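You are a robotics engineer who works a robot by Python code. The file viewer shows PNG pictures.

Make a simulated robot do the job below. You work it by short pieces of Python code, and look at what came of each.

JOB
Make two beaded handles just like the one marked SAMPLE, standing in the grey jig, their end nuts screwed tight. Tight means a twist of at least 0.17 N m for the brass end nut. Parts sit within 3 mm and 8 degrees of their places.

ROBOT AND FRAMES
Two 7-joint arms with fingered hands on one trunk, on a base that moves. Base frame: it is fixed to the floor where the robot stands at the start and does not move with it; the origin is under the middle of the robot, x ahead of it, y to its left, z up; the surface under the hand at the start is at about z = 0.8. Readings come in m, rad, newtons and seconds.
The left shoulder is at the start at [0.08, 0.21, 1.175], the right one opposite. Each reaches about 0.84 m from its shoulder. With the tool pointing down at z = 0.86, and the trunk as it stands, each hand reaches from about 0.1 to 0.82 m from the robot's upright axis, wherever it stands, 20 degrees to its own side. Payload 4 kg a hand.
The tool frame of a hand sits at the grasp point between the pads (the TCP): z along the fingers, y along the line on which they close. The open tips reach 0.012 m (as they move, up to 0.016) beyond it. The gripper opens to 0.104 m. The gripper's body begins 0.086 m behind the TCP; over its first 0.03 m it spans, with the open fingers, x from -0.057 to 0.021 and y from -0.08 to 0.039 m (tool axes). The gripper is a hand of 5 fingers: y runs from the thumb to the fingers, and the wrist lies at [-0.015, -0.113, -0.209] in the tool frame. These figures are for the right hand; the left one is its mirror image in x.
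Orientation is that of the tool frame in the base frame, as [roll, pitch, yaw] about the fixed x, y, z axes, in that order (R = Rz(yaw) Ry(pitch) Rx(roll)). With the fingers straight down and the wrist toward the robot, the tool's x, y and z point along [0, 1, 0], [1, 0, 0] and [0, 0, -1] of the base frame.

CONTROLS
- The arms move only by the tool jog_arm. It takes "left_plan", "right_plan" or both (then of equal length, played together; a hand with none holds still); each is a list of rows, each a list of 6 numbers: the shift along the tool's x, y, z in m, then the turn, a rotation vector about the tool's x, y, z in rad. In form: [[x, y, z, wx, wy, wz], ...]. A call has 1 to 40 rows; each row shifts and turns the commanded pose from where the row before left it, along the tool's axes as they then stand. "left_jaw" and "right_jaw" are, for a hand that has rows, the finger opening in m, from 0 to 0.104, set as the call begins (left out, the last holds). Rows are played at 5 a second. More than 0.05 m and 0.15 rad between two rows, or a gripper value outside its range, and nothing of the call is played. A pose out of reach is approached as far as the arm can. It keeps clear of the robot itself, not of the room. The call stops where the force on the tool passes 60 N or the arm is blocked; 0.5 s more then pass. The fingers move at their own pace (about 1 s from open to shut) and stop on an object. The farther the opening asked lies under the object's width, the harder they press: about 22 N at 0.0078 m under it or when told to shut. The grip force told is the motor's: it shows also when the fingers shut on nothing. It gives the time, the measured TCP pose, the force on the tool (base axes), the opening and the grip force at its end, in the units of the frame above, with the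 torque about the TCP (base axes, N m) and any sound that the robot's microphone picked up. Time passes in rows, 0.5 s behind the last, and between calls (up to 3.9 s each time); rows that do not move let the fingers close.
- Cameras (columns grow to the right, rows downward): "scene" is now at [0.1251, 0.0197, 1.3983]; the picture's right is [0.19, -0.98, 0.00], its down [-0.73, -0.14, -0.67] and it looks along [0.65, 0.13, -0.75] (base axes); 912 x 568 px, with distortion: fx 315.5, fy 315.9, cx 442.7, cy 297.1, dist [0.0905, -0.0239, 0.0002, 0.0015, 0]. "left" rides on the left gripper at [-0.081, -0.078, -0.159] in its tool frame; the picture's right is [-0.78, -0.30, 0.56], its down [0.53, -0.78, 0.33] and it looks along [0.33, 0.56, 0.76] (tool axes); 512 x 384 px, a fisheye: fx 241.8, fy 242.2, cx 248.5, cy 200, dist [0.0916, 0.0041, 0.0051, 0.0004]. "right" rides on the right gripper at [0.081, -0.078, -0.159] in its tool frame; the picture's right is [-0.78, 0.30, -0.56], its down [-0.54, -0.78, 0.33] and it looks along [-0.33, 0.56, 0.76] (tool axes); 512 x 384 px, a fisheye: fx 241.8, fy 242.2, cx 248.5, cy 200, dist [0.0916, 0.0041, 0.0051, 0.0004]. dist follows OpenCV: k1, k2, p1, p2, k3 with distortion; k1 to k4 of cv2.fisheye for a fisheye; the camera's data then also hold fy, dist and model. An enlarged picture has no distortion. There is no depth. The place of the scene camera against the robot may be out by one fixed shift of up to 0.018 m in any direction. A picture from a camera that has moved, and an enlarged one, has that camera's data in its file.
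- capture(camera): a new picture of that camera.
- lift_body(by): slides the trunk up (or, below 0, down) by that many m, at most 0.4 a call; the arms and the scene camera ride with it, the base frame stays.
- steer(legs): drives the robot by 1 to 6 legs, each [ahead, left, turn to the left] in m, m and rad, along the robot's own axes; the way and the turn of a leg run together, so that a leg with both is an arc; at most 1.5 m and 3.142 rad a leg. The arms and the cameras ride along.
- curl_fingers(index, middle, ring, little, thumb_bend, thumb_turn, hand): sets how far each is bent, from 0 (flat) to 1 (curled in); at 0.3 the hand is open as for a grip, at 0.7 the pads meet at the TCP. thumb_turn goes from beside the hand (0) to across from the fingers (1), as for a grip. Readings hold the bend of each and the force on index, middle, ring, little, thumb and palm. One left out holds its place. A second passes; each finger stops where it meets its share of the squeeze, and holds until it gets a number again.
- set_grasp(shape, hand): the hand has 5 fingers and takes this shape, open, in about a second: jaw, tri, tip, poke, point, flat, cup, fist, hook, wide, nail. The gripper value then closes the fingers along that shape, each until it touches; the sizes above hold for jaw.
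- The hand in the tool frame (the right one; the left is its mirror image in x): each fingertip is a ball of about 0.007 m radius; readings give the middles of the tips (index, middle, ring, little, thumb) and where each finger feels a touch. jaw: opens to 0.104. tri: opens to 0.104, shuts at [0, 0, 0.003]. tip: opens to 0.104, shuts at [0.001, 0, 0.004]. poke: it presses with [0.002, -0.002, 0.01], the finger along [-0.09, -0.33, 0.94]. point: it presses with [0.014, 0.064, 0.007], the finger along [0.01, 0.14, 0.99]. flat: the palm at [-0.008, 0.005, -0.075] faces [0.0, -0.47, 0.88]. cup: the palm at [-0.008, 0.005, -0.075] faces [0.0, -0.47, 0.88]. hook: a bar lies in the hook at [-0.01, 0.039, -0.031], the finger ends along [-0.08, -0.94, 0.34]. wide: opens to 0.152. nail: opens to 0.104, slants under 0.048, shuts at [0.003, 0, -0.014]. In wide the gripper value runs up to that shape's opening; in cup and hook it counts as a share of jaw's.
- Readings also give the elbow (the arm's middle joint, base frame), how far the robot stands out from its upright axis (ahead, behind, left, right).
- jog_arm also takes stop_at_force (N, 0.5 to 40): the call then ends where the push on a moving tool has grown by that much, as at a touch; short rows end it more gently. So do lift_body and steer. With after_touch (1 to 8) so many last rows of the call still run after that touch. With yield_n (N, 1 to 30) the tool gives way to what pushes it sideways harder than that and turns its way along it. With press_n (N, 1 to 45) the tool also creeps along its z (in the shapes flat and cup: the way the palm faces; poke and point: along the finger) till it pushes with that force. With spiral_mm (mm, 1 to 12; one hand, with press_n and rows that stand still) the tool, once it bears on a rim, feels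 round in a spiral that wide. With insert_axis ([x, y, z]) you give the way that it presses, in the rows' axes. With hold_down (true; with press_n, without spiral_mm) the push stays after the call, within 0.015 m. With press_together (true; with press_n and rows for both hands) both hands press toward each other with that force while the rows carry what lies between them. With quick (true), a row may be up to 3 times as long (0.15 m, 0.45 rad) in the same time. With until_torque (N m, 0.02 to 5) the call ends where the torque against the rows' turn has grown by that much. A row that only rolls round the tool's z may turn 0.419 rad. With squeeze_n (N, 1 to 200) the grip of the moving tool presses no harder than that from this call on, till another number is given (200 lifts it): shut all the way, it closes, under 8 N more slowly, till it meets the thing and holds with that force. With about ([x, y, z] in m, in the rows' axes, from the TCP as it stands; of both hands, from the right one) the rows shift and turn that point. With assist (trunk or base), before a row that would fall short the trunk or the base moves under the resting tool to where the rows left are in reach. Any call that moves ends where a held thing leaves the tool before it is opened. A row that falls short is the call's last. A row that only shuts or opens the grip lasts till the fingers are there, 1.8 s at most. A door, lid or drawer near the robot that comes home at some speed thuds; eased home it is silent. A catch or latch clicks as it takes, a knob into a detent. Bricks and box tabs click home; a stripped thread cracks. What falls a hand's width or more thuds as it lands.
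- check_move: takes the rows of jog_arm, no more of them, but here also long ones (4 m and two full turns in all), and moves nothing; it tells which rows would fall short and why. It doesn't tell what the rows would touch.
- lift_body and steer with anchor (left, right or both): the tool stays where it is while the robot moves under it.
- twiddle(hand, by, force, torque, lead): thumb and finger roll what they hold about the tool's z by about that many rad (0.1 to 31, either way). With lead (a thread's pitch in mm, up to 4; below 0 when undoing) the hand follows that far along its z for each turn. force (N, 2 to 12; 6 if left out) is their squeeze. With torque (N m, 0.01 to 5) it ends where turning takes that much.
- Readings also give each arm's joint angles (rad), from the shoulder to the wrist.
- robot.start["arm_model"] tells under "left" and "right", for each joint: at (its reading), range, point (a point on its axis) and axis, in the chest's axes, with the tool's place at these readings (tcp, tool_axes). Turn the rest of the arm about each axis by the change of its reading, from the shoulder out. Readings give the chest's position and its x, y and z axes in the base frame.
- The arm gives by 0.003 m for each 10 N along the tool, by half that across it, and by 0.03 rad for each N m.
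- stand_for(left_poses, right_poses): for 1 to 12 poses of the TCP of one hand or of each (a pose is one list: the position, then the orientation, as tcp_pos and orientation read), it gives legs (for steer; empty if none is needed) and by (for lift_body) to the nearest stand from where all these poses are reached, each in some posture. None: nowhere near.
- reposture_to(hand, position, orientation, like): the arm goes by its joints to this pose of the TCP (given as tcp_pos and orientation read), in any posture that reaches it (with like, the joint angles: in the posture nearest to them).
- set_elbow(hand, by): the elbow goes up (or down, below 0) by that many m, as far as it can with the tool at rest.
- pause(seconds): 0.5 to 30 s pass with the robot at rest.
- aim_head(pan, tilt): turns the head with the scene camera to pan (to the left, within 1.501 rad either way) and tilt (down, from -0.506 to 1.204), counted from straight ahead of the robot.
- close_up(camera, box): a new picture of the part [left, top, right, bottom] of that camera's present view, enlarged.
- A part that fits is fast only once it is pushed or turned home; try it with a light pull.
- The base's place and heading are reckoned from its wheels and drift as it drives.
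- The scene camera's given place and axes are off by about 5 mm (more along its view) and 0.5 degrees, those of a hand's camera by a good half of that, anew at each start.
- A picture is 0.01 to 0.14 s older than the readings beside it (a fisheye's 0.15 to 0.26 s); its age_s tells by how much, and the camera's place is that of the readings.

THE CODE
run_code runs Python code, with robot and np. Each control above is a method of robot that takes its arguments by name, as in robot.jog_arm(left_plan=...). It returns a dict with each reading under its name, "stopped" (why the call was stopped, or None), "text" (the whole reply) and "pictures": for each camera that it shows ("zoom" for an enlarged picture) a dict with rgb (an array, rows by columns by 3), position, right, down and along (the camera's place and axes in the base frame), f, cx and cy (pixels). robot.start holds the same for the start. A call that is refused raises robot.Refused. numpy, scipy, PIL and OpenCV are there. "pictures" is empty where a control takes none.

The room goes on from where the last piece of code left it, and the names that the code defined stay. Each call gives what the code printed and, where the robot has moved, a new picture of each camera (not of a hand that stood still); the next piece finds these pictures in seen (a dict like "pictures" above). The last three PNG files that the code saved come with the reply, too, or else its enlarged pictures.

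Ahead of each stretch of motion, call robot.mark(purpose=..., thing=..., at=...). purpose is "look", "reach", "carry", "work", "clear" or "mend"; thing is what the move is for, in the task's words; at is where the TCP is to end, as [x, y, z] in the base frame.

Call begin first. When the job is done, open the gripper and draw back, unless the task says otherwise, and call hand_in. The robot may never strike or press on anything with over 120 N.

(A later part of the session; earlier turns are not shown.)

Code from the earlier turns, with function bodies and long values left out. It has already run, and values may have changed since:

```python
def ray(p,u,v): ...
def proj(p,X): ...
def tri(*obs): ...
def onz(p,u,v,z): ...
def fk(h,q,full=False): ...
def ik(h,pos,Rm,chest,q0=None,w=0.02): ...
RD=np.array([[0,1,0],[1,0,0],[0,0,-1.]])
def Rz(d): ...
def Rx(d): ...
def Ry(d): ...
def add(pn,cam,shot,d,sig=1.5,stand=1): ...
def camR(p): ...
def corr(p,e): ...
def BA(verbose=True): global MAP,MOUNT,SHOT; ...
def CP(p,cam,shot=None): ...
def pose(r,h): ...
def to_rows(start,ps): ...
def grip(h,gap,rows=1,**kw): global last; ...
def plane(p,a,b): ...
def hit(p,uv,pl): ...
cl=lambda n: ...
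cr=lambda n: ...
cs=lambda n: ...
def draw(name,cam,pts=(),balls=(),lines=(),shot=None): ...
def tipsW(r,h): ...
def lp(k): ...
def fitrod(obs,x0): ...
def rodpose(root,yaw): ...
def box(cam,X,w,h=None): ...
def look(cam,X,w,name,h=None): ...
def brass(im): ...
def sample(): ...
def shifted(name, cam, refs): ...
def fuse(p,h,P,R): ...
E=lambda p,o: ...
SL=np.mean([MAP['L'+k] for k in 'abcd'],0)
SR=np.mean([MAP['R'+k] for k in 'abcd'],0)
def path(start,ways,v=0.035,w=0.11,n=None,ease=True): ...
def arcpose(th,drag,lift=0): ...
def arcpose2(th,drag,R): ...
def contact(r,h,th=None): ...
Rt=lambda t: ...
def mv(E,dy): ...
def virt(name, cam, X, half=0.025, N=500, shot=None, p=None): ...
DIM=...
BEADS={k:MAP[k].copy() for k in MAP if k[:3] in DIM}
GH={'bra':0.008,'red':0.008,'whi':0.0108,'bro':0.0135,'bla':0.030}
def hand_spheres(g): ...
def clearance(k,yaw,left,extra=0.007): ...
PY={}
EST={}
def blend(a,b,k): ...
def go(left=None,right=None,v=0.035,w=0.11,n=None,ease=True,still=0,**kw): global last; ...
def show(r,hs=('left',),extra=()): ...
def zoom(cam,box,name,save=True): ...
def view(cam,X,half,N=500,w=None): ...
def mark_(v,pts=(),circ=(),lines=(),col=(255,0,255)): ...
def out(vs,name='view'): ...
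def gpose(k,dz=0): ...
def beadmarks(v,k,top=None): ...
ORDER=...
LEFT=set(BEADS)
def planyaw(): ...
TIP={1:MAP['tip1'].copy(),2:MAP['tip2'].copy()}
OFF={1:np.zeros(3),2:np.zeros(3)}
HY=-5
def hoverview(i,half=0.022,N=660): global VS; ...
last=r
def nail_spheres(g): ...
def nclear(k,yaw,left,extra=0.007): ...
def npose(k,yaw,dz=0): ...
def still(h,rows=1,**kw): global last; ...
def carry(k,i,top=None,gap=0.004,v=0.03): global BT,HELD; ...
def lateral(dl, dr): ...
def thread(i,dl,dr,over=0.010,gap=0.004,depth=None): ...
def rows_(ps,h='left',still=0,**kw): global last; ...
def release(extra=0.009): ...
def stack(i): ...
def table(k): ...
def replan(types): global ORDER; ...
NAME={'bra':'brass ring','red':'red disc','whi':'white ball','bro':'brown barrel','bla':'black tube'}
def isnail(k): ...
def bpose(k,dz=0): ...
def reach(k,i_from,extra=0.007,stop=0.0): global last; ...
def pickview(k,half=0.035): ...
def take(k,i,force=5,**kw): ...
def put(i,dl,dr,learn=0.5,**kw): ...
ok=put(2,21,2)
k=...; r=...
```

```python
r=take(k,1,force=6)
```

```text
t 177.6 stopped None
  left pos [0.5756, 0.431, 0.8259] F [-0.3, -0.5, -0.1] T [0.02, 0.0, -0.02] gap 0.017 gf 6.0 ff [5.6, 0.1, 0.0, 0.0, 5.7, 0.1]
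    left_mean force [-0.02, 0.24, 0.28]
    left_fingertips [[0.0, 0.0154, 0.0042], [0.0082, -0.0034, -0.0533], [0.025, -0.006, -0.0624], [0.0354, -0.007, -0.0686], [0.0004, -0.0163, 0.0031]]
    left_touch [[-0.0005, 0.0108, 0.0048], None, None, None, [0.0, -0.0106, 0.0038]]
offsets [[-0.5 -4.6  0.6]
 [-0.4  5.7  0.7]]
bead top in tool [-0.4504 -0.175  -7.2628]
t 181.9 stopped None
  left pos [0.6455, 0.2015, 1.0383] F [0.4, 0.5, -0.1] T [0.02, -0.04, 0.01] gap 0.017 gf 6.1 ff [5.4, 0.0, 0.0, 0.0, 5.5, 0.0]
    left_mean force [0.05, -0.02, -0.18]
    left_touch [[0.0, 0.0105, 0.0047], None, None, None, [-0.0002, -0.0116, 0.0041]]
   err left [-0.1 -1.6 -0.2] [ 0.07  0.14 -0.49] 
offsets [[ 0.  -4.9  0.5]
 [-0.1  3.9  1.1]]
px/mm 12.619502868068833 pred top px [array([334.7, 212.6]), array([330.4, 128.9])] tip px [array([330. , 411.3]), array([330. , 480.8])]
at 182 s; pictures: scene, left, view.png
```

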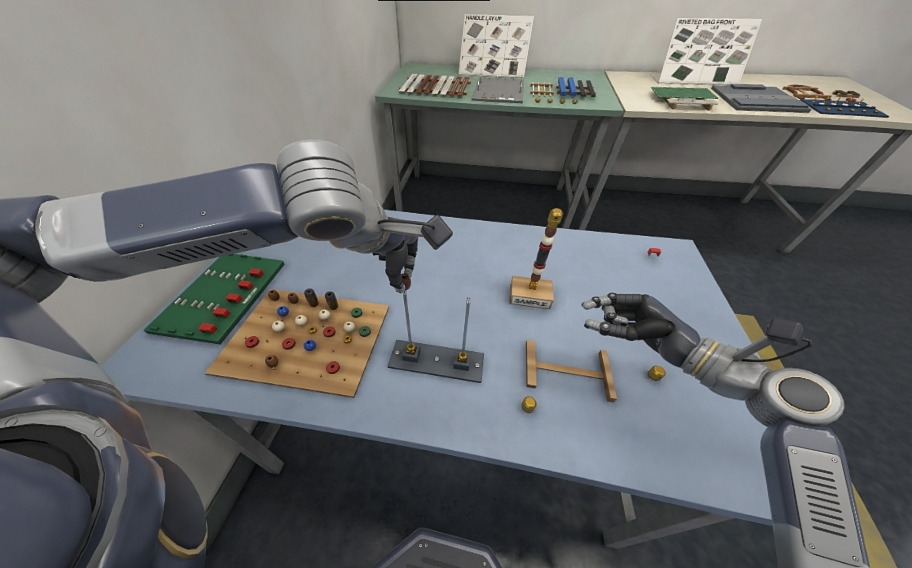

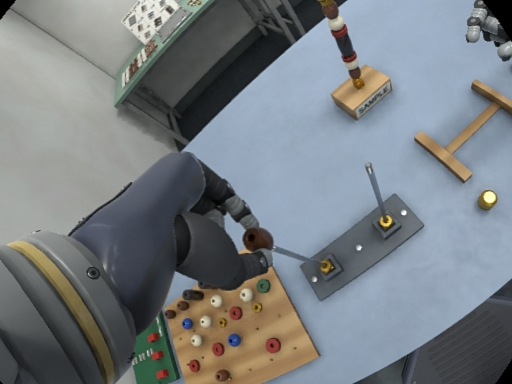

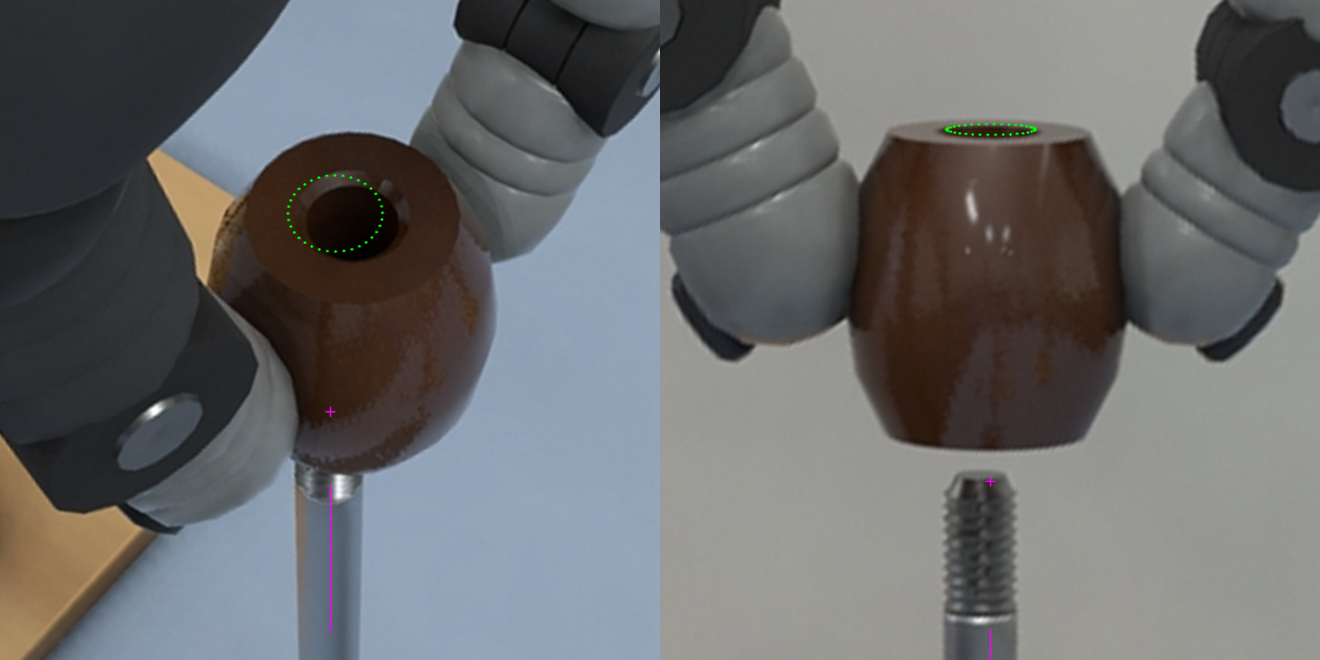

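```python
ok=put(1,24,6,gap=0.003,over=0.002,learn=0.6)
if ok:
    k='brownB'; r=reach(k,1); vs=pickview(k); out(vs,'pick')
    if r['stopped'] is None: r=take(k,2,force=6)
```

```text
offset mm [ 0.2292 -2.3997  0.    ]
t 183.9 stopped None
  left pos [0.6438, 0.2049, 1.007] F [-0.4, 0.9, -0.3] T [-0.03, -0.01, -0.02] gap 0.0167 gf 5.5 ff [5.5, 0.0, 0.0, 0.0, 5.5, 0.0]
    left_touch [[-0.0003, 0.0104, 0.0051], None, None, None, [0.0001, -0.0112, 0.0038]]
   err [-1.5 -0.1 -2.1] 
offsets [[-0.3 -5.   0.9]
 [ 1.   4.7  0.8]]
t 185.4 stopped None
  left pos [0.6437, 0.2049, 1.0073] F [0.7, 0.2, -0.6] T [0.0, -0.03, 0.02] gap 0.03 gf 0.0 ff [0.0, 0.0, 0.1, 0.1, 0.0, 0.1]
    left_mean force [0.13, 0.0, 0.05]
    left_fingertips [[-0.0005, 0.0231, 0.0039], [0.0095, -0.0034, -0.0482], [0.0254, -0.0054, -0.0581], [0.0361, -0.009, -0.0623], [0.0001, -0.024, 0.0026]]
    heard thud
t 190.1 stopped None
  left pos [0.5673, 0.4763, 0.8271] F [0.2, 0.3, 0.6] T [0.0, 0.03, -0.02] gap 0.03 gf 0.0 ff [0.0, 0.0, 0.1, 0.0, 0.0, 0.1]
   err left [-0.  -0.2  1.1] [0.16 0.17 0.17] 
t 191.6 stopped None
  left pos [0.5672, 0.4765, 0.8269] F [0.1, -0.4, -0.2] T [0.0, -0.01, 0.0] gap 0.0153 gf 6.2 ff [6.5, 0.0, 0.0, 0.0, 6.5, 0.0]
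    left_mean force [-0.09, -0.05, 0.44]
    left_fingertips [[-0.0007, 0.0149, 0.0033], [0.0083, -0.0038, -0.0547], [0.0236, -0.0073, -0.0612], [0.0356, -0.0087, -0.067], [0.0002, -0.0168, 0.0029]]
    left_touch [[0.0, 0.0111, 0.0052], None, None, None, [-0.0007, -0.0115, 0.0036]]
offsets [[ 0.7 -3.8  1.9]
 [-0.9  5.3  0.7]]
bead top in tool [ 0.0658 -0.575  -6.8786]
t 198.1 stopped None
  left pos [0.6491, 0.091, 1.0394] F [0.5, 0.5, 0.8] T [-0.01, -0.01, 0.0] gap 0.0153 gf 5.8 ff [6.4, 0.0, 0.0, 0.0, 6.4, 0.0]
    left_mean force [-0.17, -0.26, 0.08]
    left_touch [[0.0004, 0.0108, 0.0053], None, None, None, [-0.0003, -0.0109, 0.0038]]
   err left [-0.2 -1.9  1. ] [-0.08 -0.26 -0.09] 
offsets [[ 1.1 -4.1  2. ]
 [-0.5  5.9  0.9]]
px/mm 12.619502868068833 pred top px [array([326. , 203.9]), array([329.5, 124. ])] tip px [array([330., 411.]), array([330. , 479.1])]
at 198 s; pictures: scene, left, threaded.png, pick.png, view.png
```

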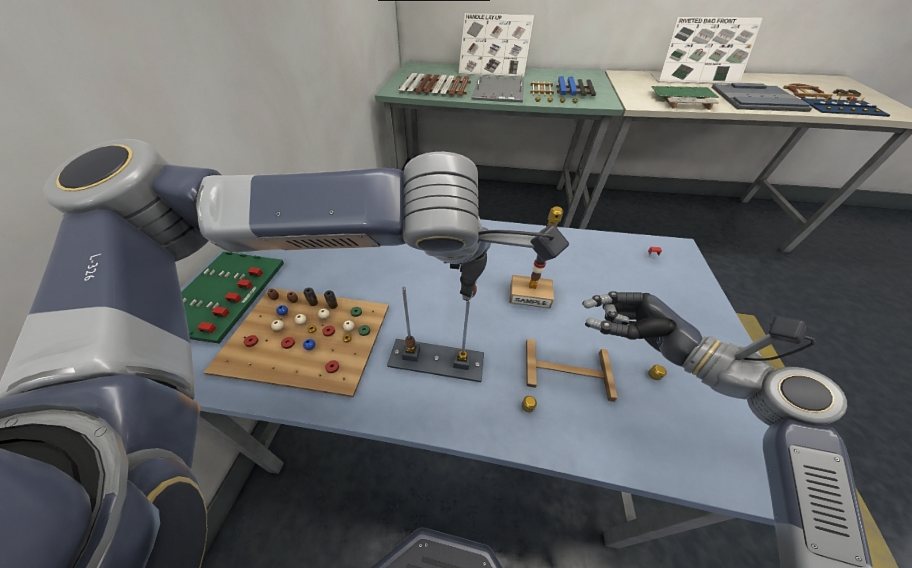

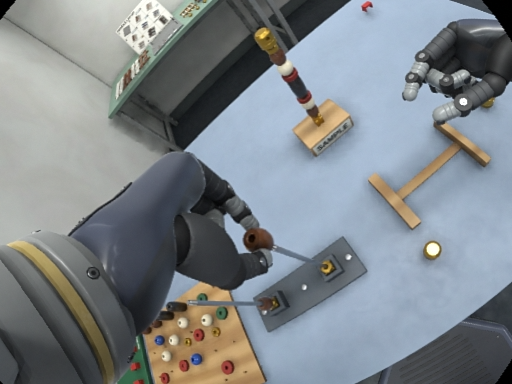

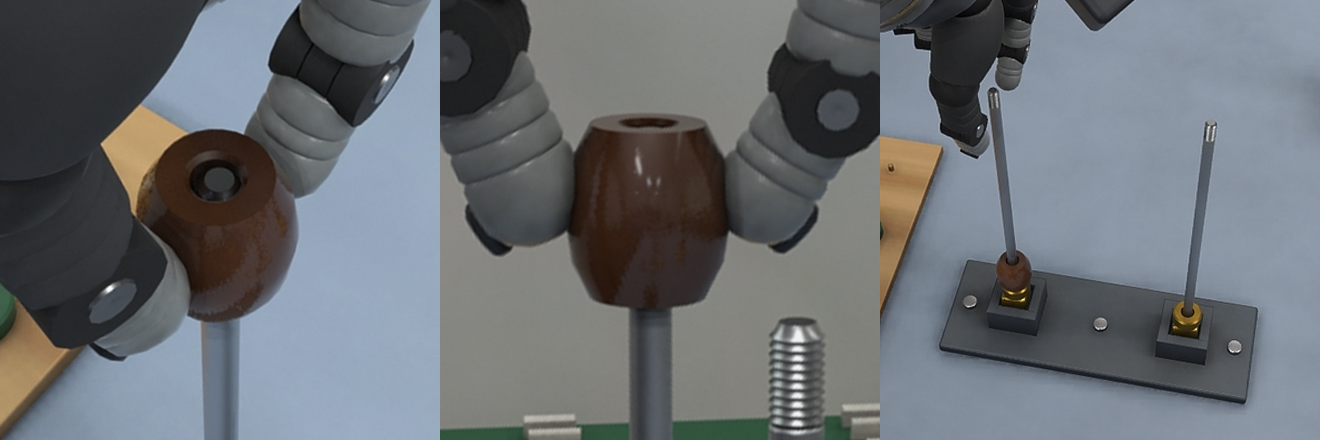

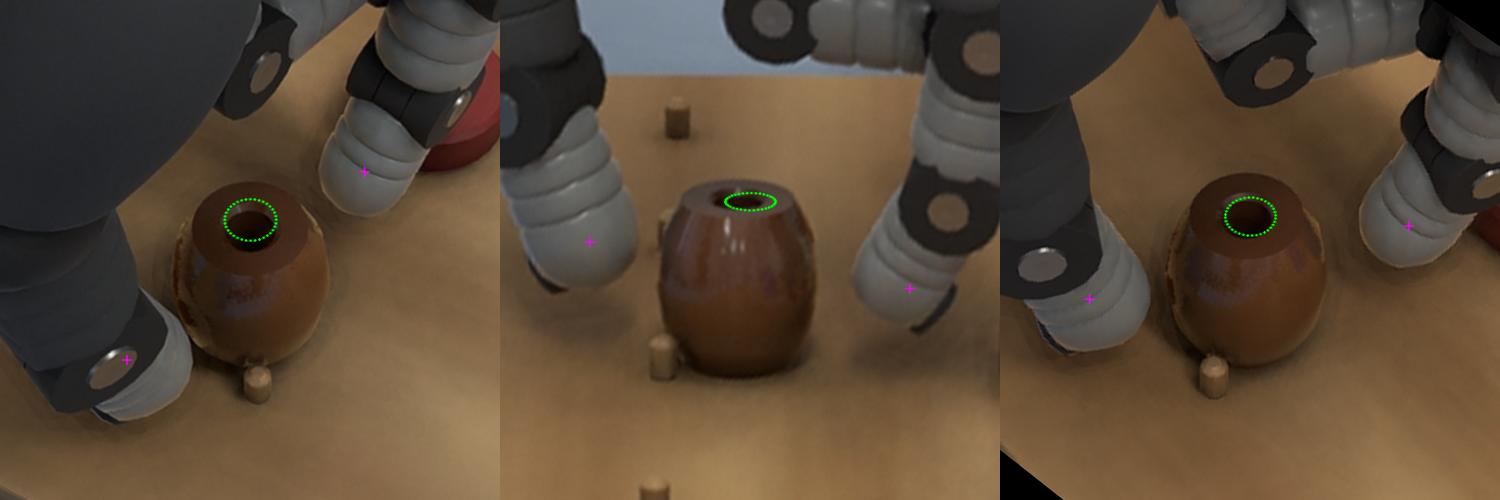

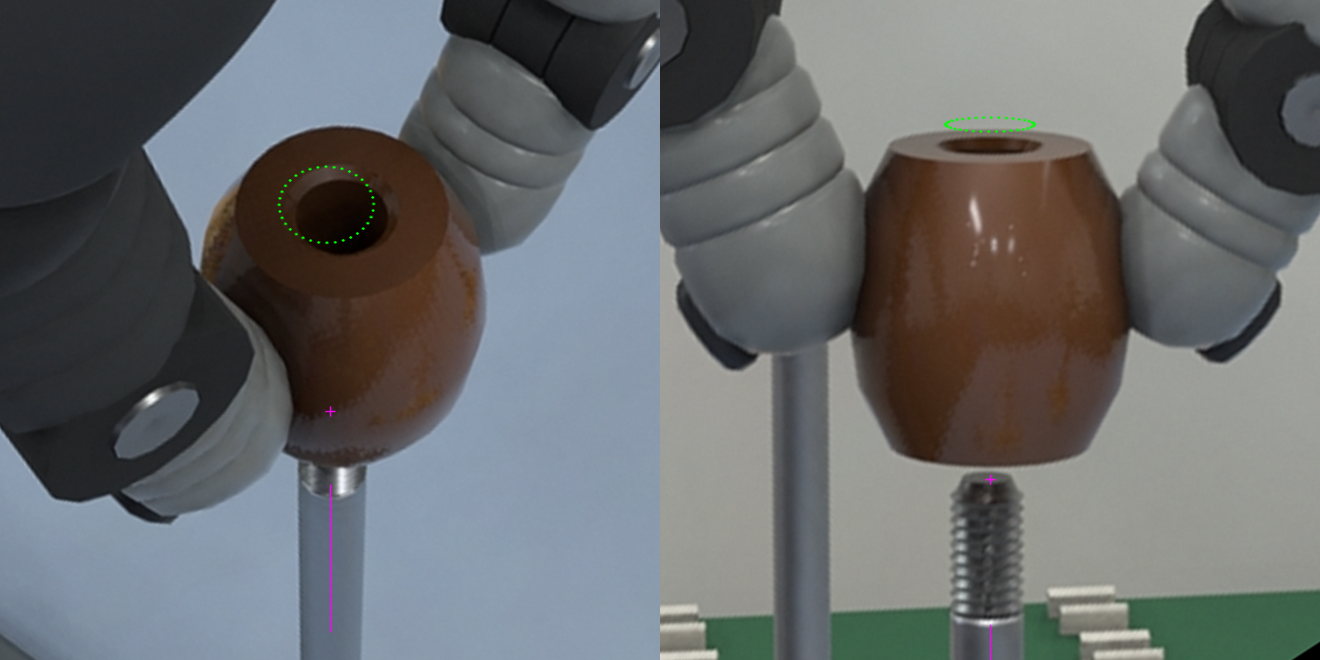

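```python
ok=put(2,11,4,gap=0.002,over=0.003,learn=0.6)
for i in (1,2): OFF[i][2]=0.0012
GH['whi']=0.0103
if ok:
    k='whiteC'; r=reach(k,2); vs=pickview(k); out(vs,'pick')
    if r['stopped'] is None: r=take(k,1,force=5.5)
```

```text
offset mm [ 0.1704 -1.0431  0.    ]
t 200.1 stopped None
  left pos [0.6473, 0.0933, 1.0094] F [-0.4, -0.8, -0.1] T [-0.03, -0.02, 0.03] gap 0.0153 gf 6.1 ff [6.5, 0.0, 0.0, 0.1, 6.5, 0.0]
    left_touch [[0.0006, 0.0108, 0.0055], None, None, None, [-0.0001, -0.0107, 0.0035]]
   err [-1.7 -0.1  0. ] 
offsets [[ 1.3 -4.1  2.2]
 [-0.3  6.1  0.6]]
t 201.6 stopped None
  left pos [0.6475, 0.0932, 1.0099] F [0.1, -0.1, -0.2] T [0.0, 0.0, -0.01] gap 0.0281 gf 0.1 ff [0.0, 0.0, 0.0, 0.0, 0.0, 0.1]
    left_mean force [-0.01, -0.06, 0.15]
    left_fingertips [[0.0006, 0.023, 0.0038], [0.0081, -0.0047, -0.0477], [0.0253, -0.007, -0.0567], [0.0349, -0.0081, -0.0626], [0.0002, -0.0225, 0.0024]]
    heard thud
t 207.7 stopped None
  left pos [0.678, 0.4747, 0.8225] F [0.2, 0.2, -0.1] T [0.02, 0.01, 0.0] gap 0.0281 gf 0.1 ff [0.1, 0.0, 0.1, 0.1, 0.1, 0.0]
   err left [ 1.1  0.8 -0.3] [-0.    0.21  0.  ] 
t 209.0 stopped None
  left pos [0.678, 0.4747, 0.8225] F [-0.7, 0.3, -0.4] T [0.0, -0.03, 0.02] gap 0.0195 gf 5.7 ff [5.4, 0.0, 0.1, 0.0, 5.4, 0.0]
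    left_mean force [0.15, -0.21, 0.18]
    left_fingertips [[0.0, 0.015, 0.0038], [0.0074, -0.0031, -0.0526], [0.0242, -0.0073, -0.0612], [0.0358, -0.0075, -0.0667], [-0.0004, -0.0184, 0.0035]]
    left_touch [[-0.0015, 0.0126, 0.0036], None, None, None, [-0.0007, -0.0127, 0.003]]
offsets [[-1.5 -2.4 -0.2]
 [-0.3  5.7 -0.5]]
bead top in tool [-0.3205 -0.875  -6.9438]
t 213.8 stopped None
  left pos [0.646, 0.2035, 1.0378] F [0.1, 0.4, 0.2] T [0.02, 0.04, 0.0] gap 0.0195 gf 5.4 ff [5.3, 0.0, 0.0, 0.0, 5.4, 0.1]
    left_mean force [-0.31, 0.09, -0.33]
    left_touch [[-0.0001, 0.0122, 0.0041], None, None, None, [-0.0001, -0.0129, 0.0042]]
   err left [-0.1 -0.8  1.3] [-0.11  0.04 -0.2 ] 
offsets [[-0.1 -2.8  0.3]
 [ 0.3  5.5  0.7]]
px/mm 13.524590163934427 pred top px [array([314.9, 195.6]), array([326. , 113.2])] tip px [array([330. , 404.2]), array([330. , 468.4])]
at 214 s; pictures: scene, left, threaded.png, pick.png, view.png
```

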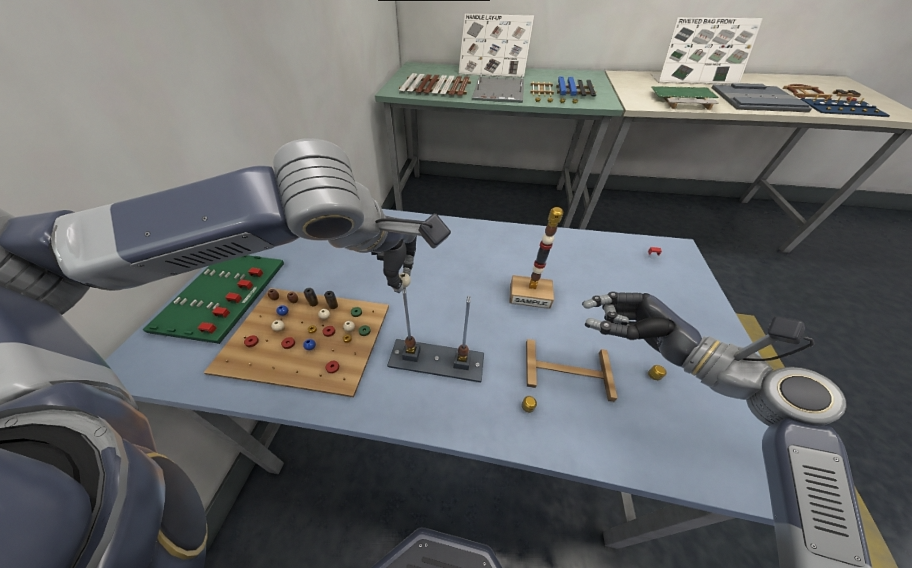

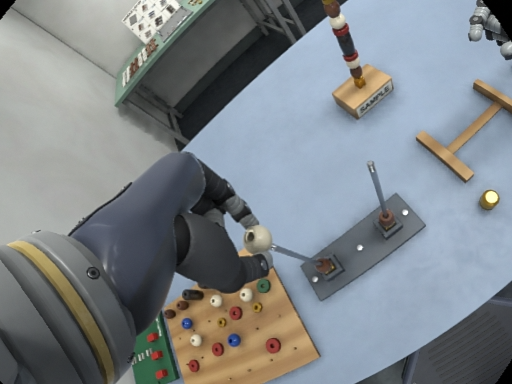

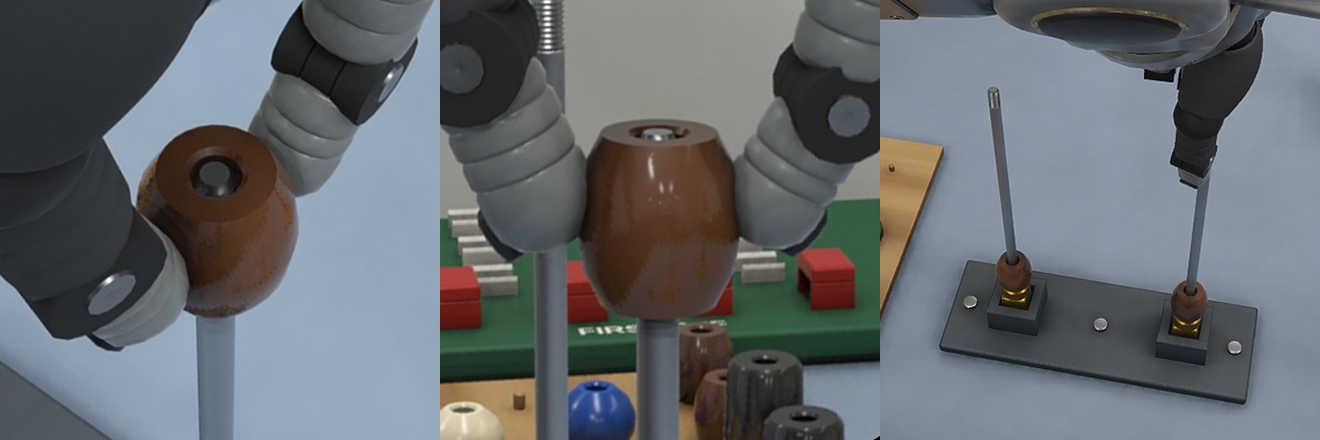

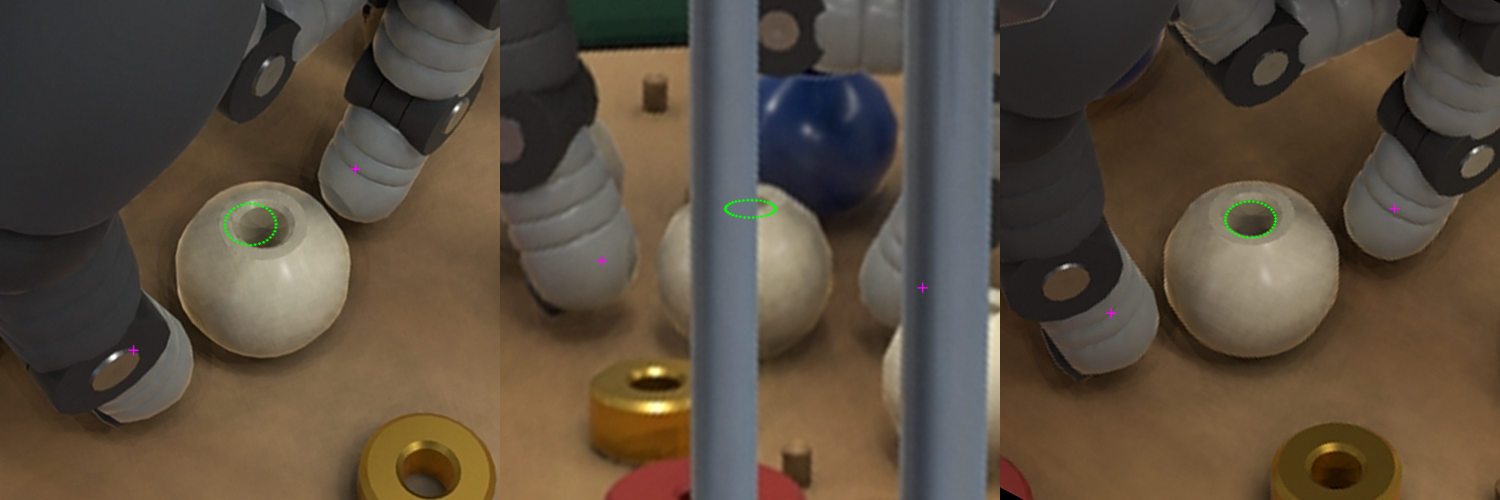

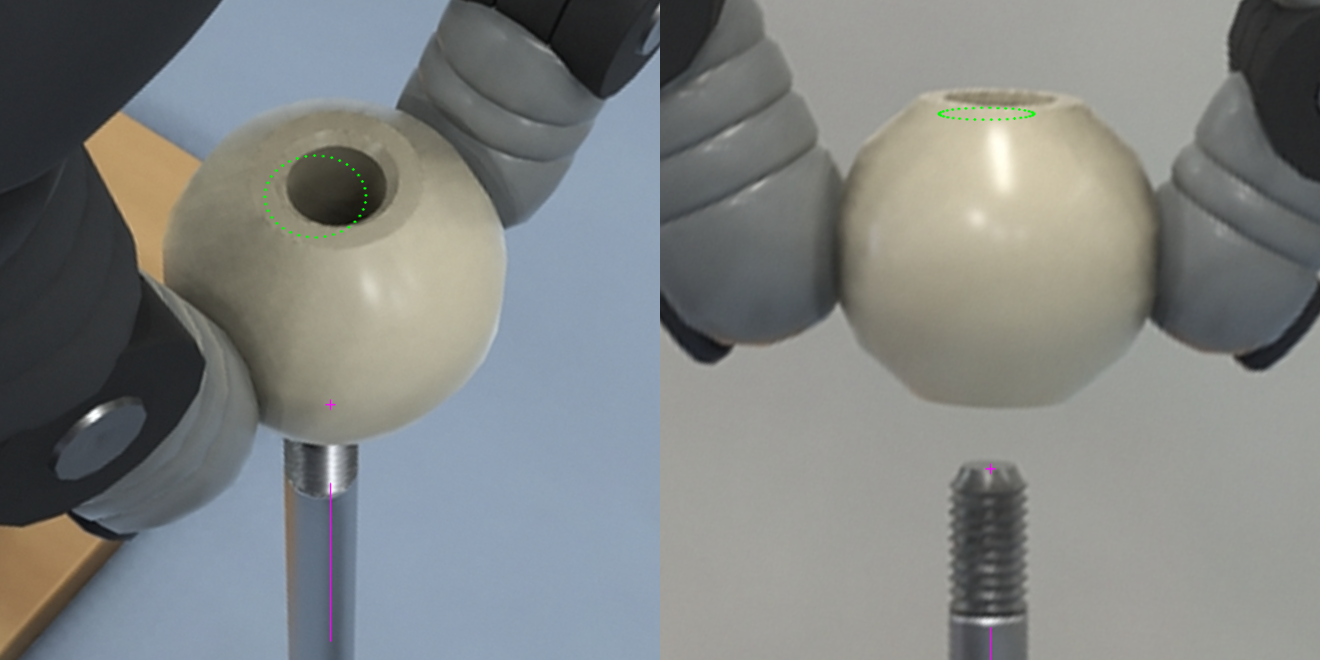

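```python
ok=put(1,13,7,gap=0.005,over=0.003,learn=0.5)
if ok:
    k='whiteD'; r=reach(k,1); vs=pickview(k); out(vs,'pick')
    if r['stopped'] is None: r=take(k,2,force=5.5)
```

```text
offset mm [ 0.4249 -0.9445  0.    ]
t 215.5 stopped None
  left pos [0.6468, 0.2032, 1.0088] F [-0.3, -0.2, 0.0] T [0.03, -0.02, 0.01] gap 0.0196 gf 5.8 ff [5.1, 0.1, 0.0, 0.0, 5.1, 0.0]
    left_touch [[0.0003, 0.0111, 0.0032], None, None, None, [0.0012, -0.0123, 0.0036]]
   err [ 1.1 -1.8  0.7] 
offsets [[ 0.3 -3.9 -0.6]
 [ 0.6  6.6  0.9]]
t 217.0 stopped None
  left pos [0.6469, 0.2033, 1.0089] F [0.0, -0.9, 0.5] T [-0.01, 0.03, 0.01] gap 0.0318 gf 0.1 ff [0.0, 0.0, 0.1, 0.0, 0.0, 0.0]
    left_mean force [0.03, -0.14, -0.04]
    left_fingertips [[-0.0002, 0.0239, 0.0048], [0.0091, -0.0043, -0.0482], [0.0254, -0.0055, -0.056], [0.0362, -0.0085, -0.062], [-0.0001, -0.0252, 0.0036]]
    heard thud
t 221.7 stopped None
  left pos [0.6529, 0.5142, 0.8231] F [0.4, -0.5, -0.2] T [0.03, 0.0, 0.03] gap 0.0317 gf 0.0 ff [0.1, 0.0, 0.0, 0.0, 0.0, 0.1]
   err left [1.4 0.4 0.3] [0.11 0.11 0.2 ] 
t 223.2 stopped None
  left pos [0.6515, 0.5135, 0.8242] F [0.0, -0.4, -0.6] T [-0.01, 0.04, 0.0] gap 0.0216 gf 5.5 ff [5.1, 0.0, 0.0, 0.1, 5.1, 0.0]
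    left_mean force [0.05, -0.01, 0.04]
    left_fingertips [[-0.0001, 0.0163, 0.0044], [0.0081, -0.0036, -0.0538], [0.0248, -0.0075, -0.0614], [0.0365, -0.0079, -0.0676], [0.0005, -0.0164, 0.0027]]
    left_touch [[-0.0006, 0.0129, 0.0044], None, None, None, [0.0002, -0.0126, 0.0028]]
offsets [[-0.5 -3.4  0. ]
 [-0.3  3.8  0.1]]
bead top in tool [-0.2838  0.05   -6.7959]
t 230.0 stopped None
  left pos [0.6483, 0.0953, 1.0368] F [0.6, -0.2, -0.2] T [-0.01, 0.03, -0.03] gap 0.0216 gf 5.3 ff [5.0, 0.0, 0.1, 0.0, 5.0, 0.0]
    left_mean force [0.26, 0.1, 0.1]
    left_touch [[-0.0015, 0.0135, 0.0034], None, None, None, [-0.0012, -0.0108, 0.003]]
   err left [-0.3  1.4  0.6] [ 0.23  0.01 -0.32] 
offsets [[-1.4 -2.8 -1. ]
 [ 0.2  5.9 -0.2]]
px/mm 13.524590163934427 pred top px [array([306.5, 190.2]), array([324.6, 114.8])] tip px [array([330. , 404.8]), array([330. , 466.8])]
at 230 s; pictures: scene, left, threaded.png, pick.png, view.png
```

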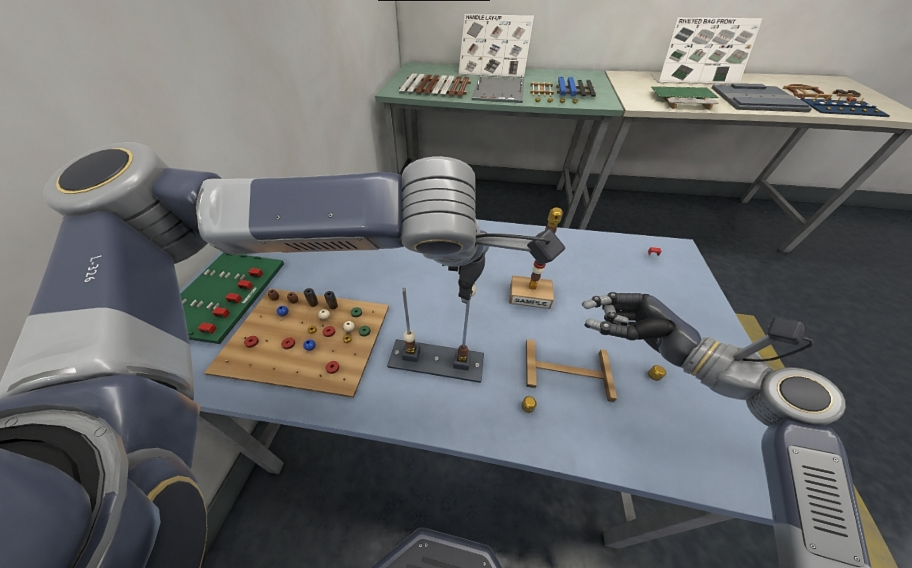

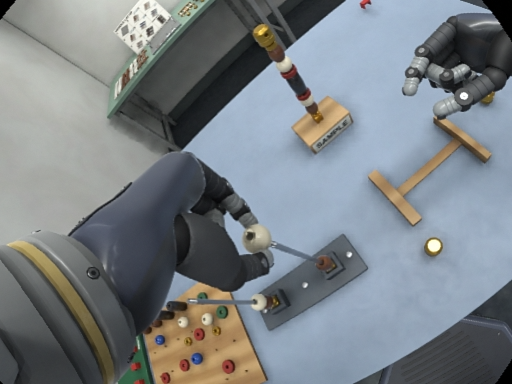

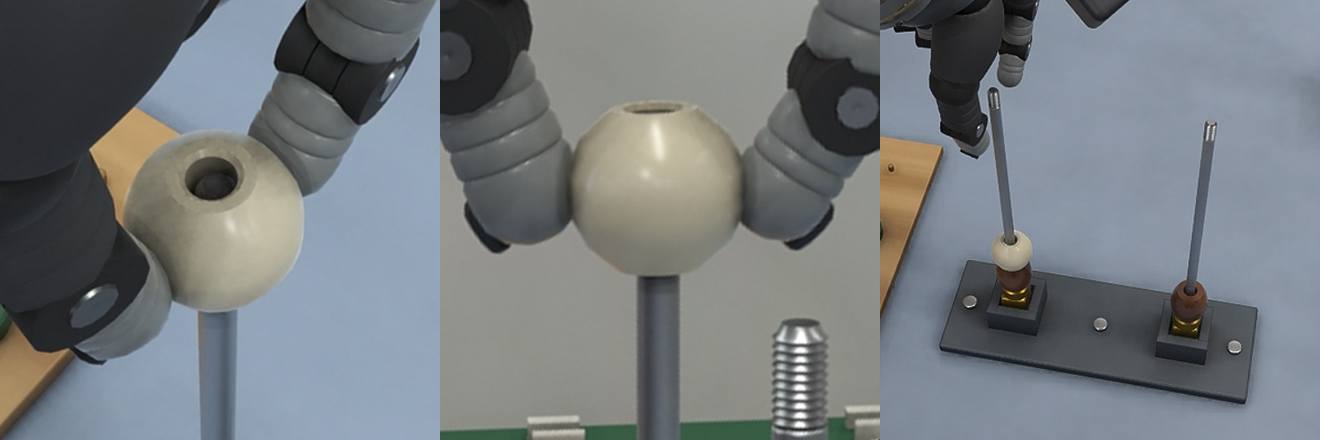

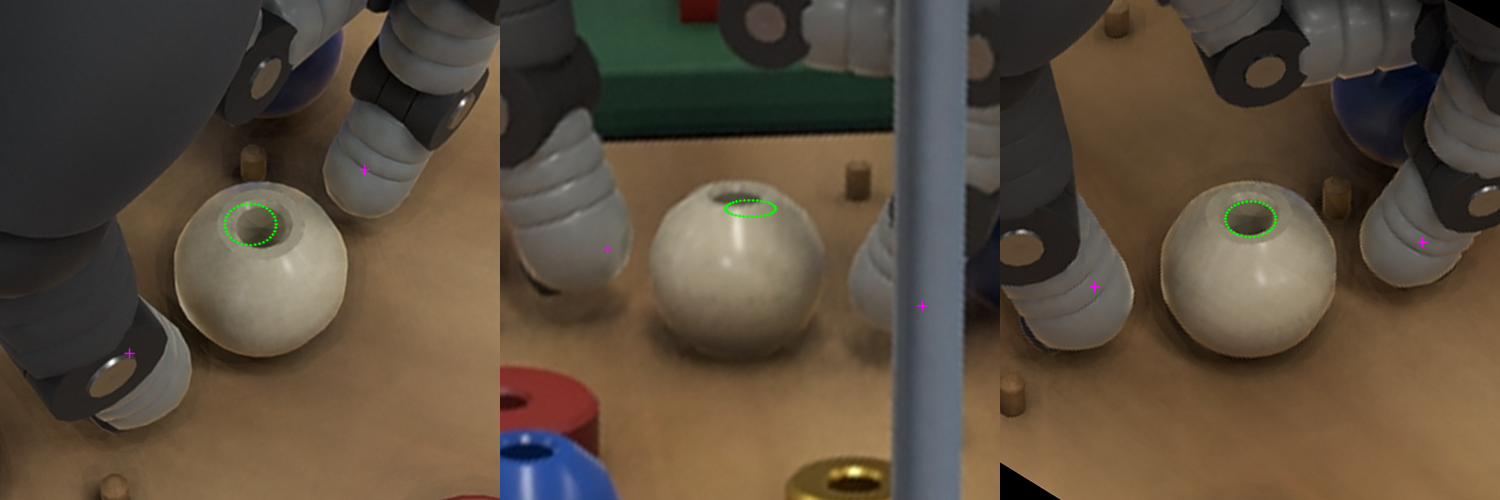

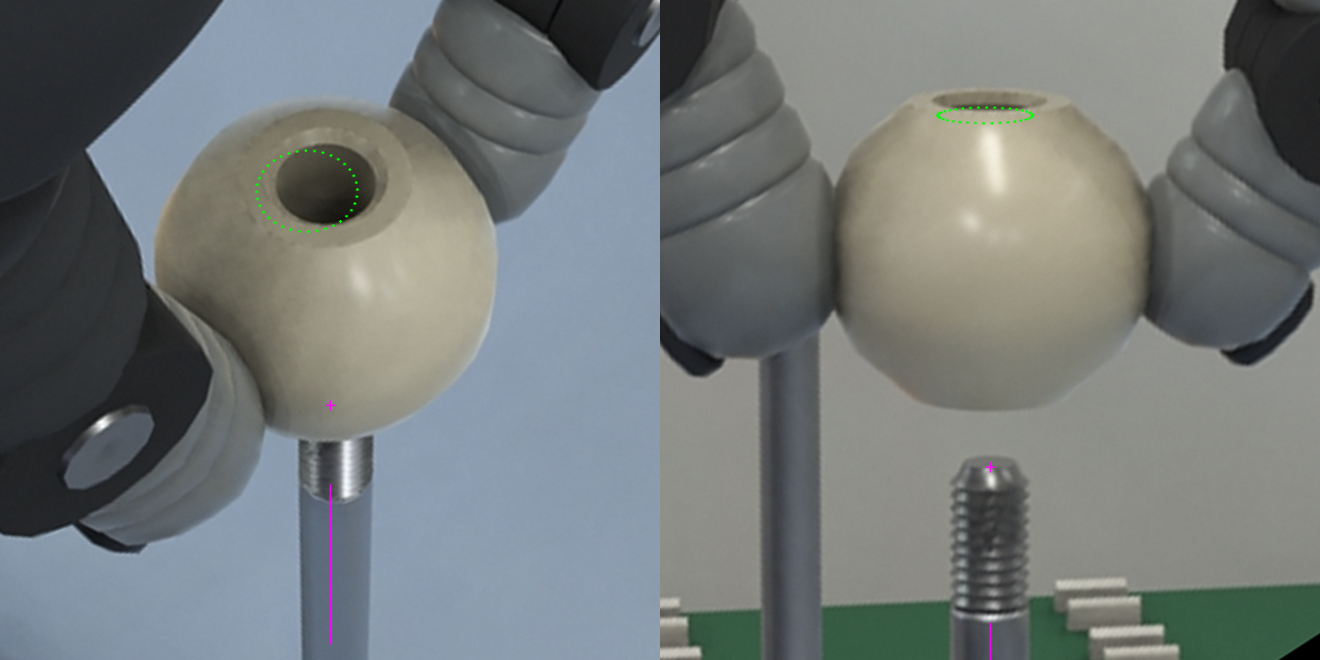

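```python
ok=put(2,-10,2,gap=0.004,over=0.003,learn=0.5)
print(ok, LEFT, ORDER, OFF, TIP)
```

```text
offset mm [0.3316 1.2467 0.    ]
t 231.8 stopped None
  left pos [0.6486, 0.093, 1.0083] F [-1.0, 0.1, 0.6] T [0.02, 0.01, 0.0] gap 0.0216 gf 6.3 ff [5.1, 0.1, 0.0, 0.1, 5.2, 0.0]
    left_touch [[-0.0004, 0.0133, 0.0037], None, None, None, [-0.0002, -0.0118, 0.0031]]
   err [ 0.4 -0.1 -0.3] 
offsets [[-0.3 -3.  -0.7]
 [ 1.2  4.9 -0.1]]
t 233.1 stopped None
  left pos [0.6486, 0.0932, 1.0087] F [-0.1, 0.4, -1.1] T [0.04, -0.01, -0.03] gap 0.0326 gf 0.2 ff [0.0, 0.0, 0.0, 0.1, 0.0, 0.1]
    left_mean force [-0.08, -0.04, -0.3]
    left_fingertips [[0.0004, 0.0235, 0.004], [0.0081, -0.0038, -0.0486], [0.0248, -0.0066, -0.0575], [0.0369, -0.0079, -0.0655], [-0.0008, -0.024, 0.0032]]
    heard thud
True {'black1', 'whiteB', 'brown2', 'brassC', 'green2', 'blue1', 'brown1', 'redA', 'whiteA', 'black2', 'green1', 'redD', 'blue', 'brassA', 'redB', 'redC'} ['brassD', 'brownA', 'brownB', 'whiteC', 'whiteD', 'redB', 'redC', 'black1', 'black2', 'redA', 'redD', 'whiteA', 'whiteB', 'brown1', 'brown2', 'brassA', 'brassC'] {1: array([-0.0003,  0.0019,  0.0012]), 2: array([-0.0002,  0.001 ,  0.0012])} {1: array([0.6454, 0.2026, 1.0174]), 2: array([0.6486, 0.0921, 1.017 ])}
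at 233 s; pictures: scene, left, threaded.png
```

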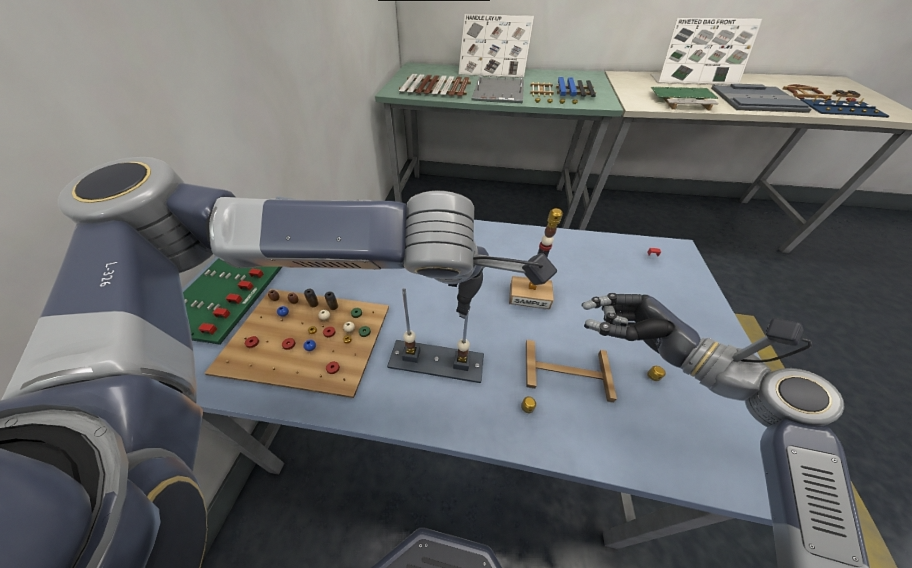

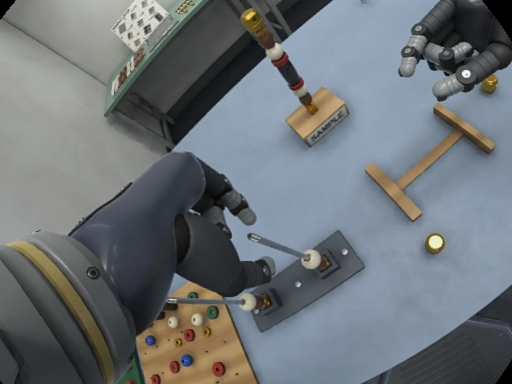

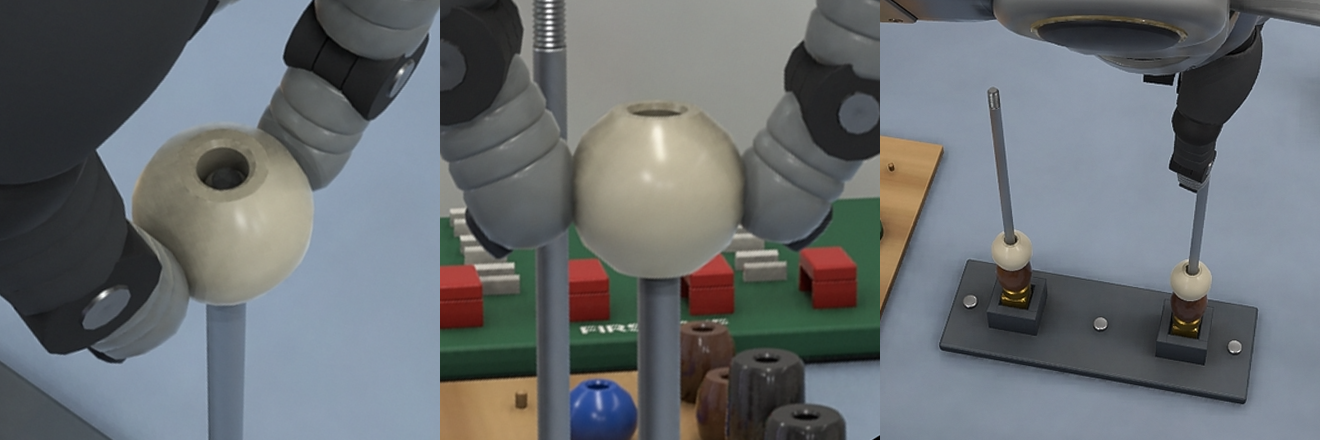

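```python
r=reach('redB',2); show(r) ; vs=pickview('redB')
```

```text
t 235.7 stopped None
  left pos [0.6026, 0.3149, 0.9693] F [0.3, 1.1, 0.1] T [-0.01, -0.01, 0.01] gap 0.0329 gf 0.0 ff [0.0, 0.1, 0.0, 0.0, 0.0, 0.0]
   err left [-2.   1.3 -0.7] [-0.23  0.04 -0.17] 
t 239.8 stopped None
  left pos [0.5806, 0.3557, 0.8043] F [-0.4, 0.5, 0.2] T [-0.02, 0.01, -0.02] gap 0.0323 gf 0.1 ff [0.0, 0.0, 0.0, 0.1, 0.0, 0.0]
   err left [-0.4 -0.3  0.4] [-0.17 -0.15  0.3 ] 
t 239.8 stopped None
  left pos [0.5806, 0.3557, 0.8043] F [-0.4, 0.5, 0.2] T [-0.02, 0.01, -0.02] gap 0.0323 gf 0.1 ff [0.0, 0.0, 0.0, 0.1, 0.0, 0.0]
at 240 s; pictures: scene, left, view.png
```

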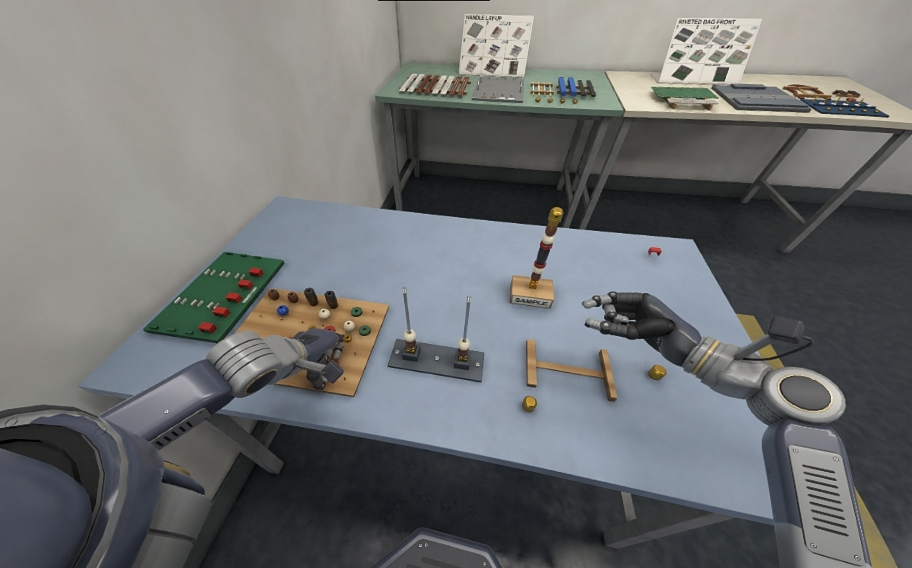

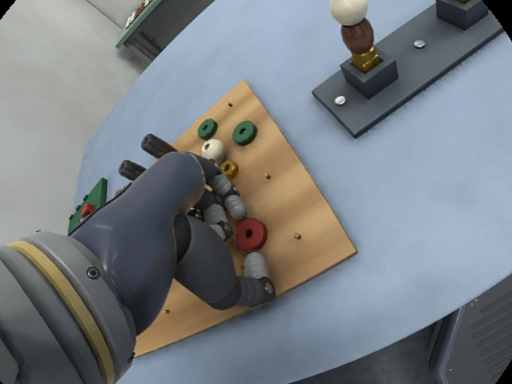

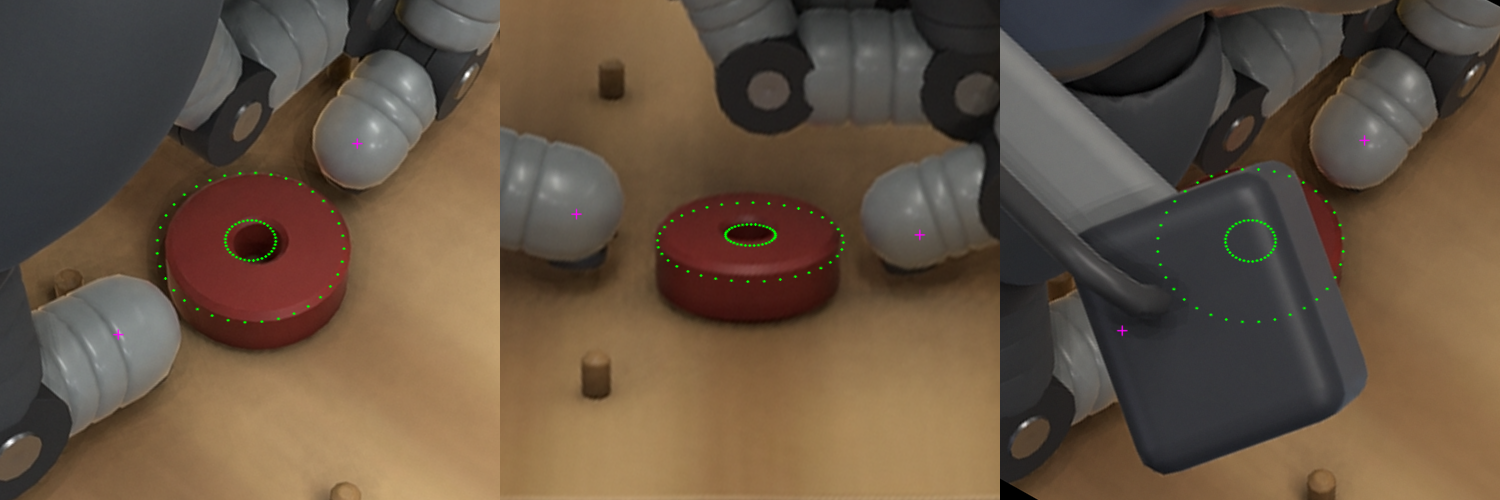

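```python
r=take('redB',1,force=5)
```

```text
t 241.3 stopped None
  left pos [0.5793, 0.3568, 0.8044] F [0.4, 0.0, 1.4] T [0.01, 0.03, 0.0] gap 0.0201 gf 4.2 ff [4.9, 0.0, 0.0, 0.0, 5.5, 0.0]
    left_mean force [-0.08, 0.25, 0.51]
    left_fingertips [[-0.0026, 0.017, -0.0129], [0.0098, -0.0039, -0.0542], [0.0252, -0.0068, -0.0626], [0.0357, -0.0084, -0.0673], [-0.0023, -0.0189, -0.0149]]
    left_touch [[-0.0029, 0.0123, -0.0111], None, None, None, [-0.0018, -0.0132, -0.0094]]
offsets [[-0.3 -4.7  1.8]
 [ 0.5  5.7  5.5]]
bead top in tool [ -2.718  -0.7   -10.5  ]
t 245.3 stopped None
  left pos [0.6462, 0.2072, 1.0207] F [0.0, 0.1, 0.0] T [0.01, 0.0, -0.05] gap 0.0193 gf 4.8 ff [4.9, 0.0, 0.1, 0.1, 4.9, 0.2]
    left_mean force [0.23, -0.4, -0.54]
    left_touch [[-0.0022, 0.0124, -0.0099], None, None, None, [-0.0019, -0.0139, -0.008]]
   err left [0.3 0.  0.6] [ 0.04 -0.21  0.14] 
offsets [[ 0.4 -4.6  3. ]
 [ 0.4  5.   6.9]]
px/mm 15.0 pred top px [array([303.7, 234.6]), array([322.9, 186.7])] tip px [array([330. , 363.7]), array([330., 389.])]
at 245 s; pictures: scene, left, view.png
```

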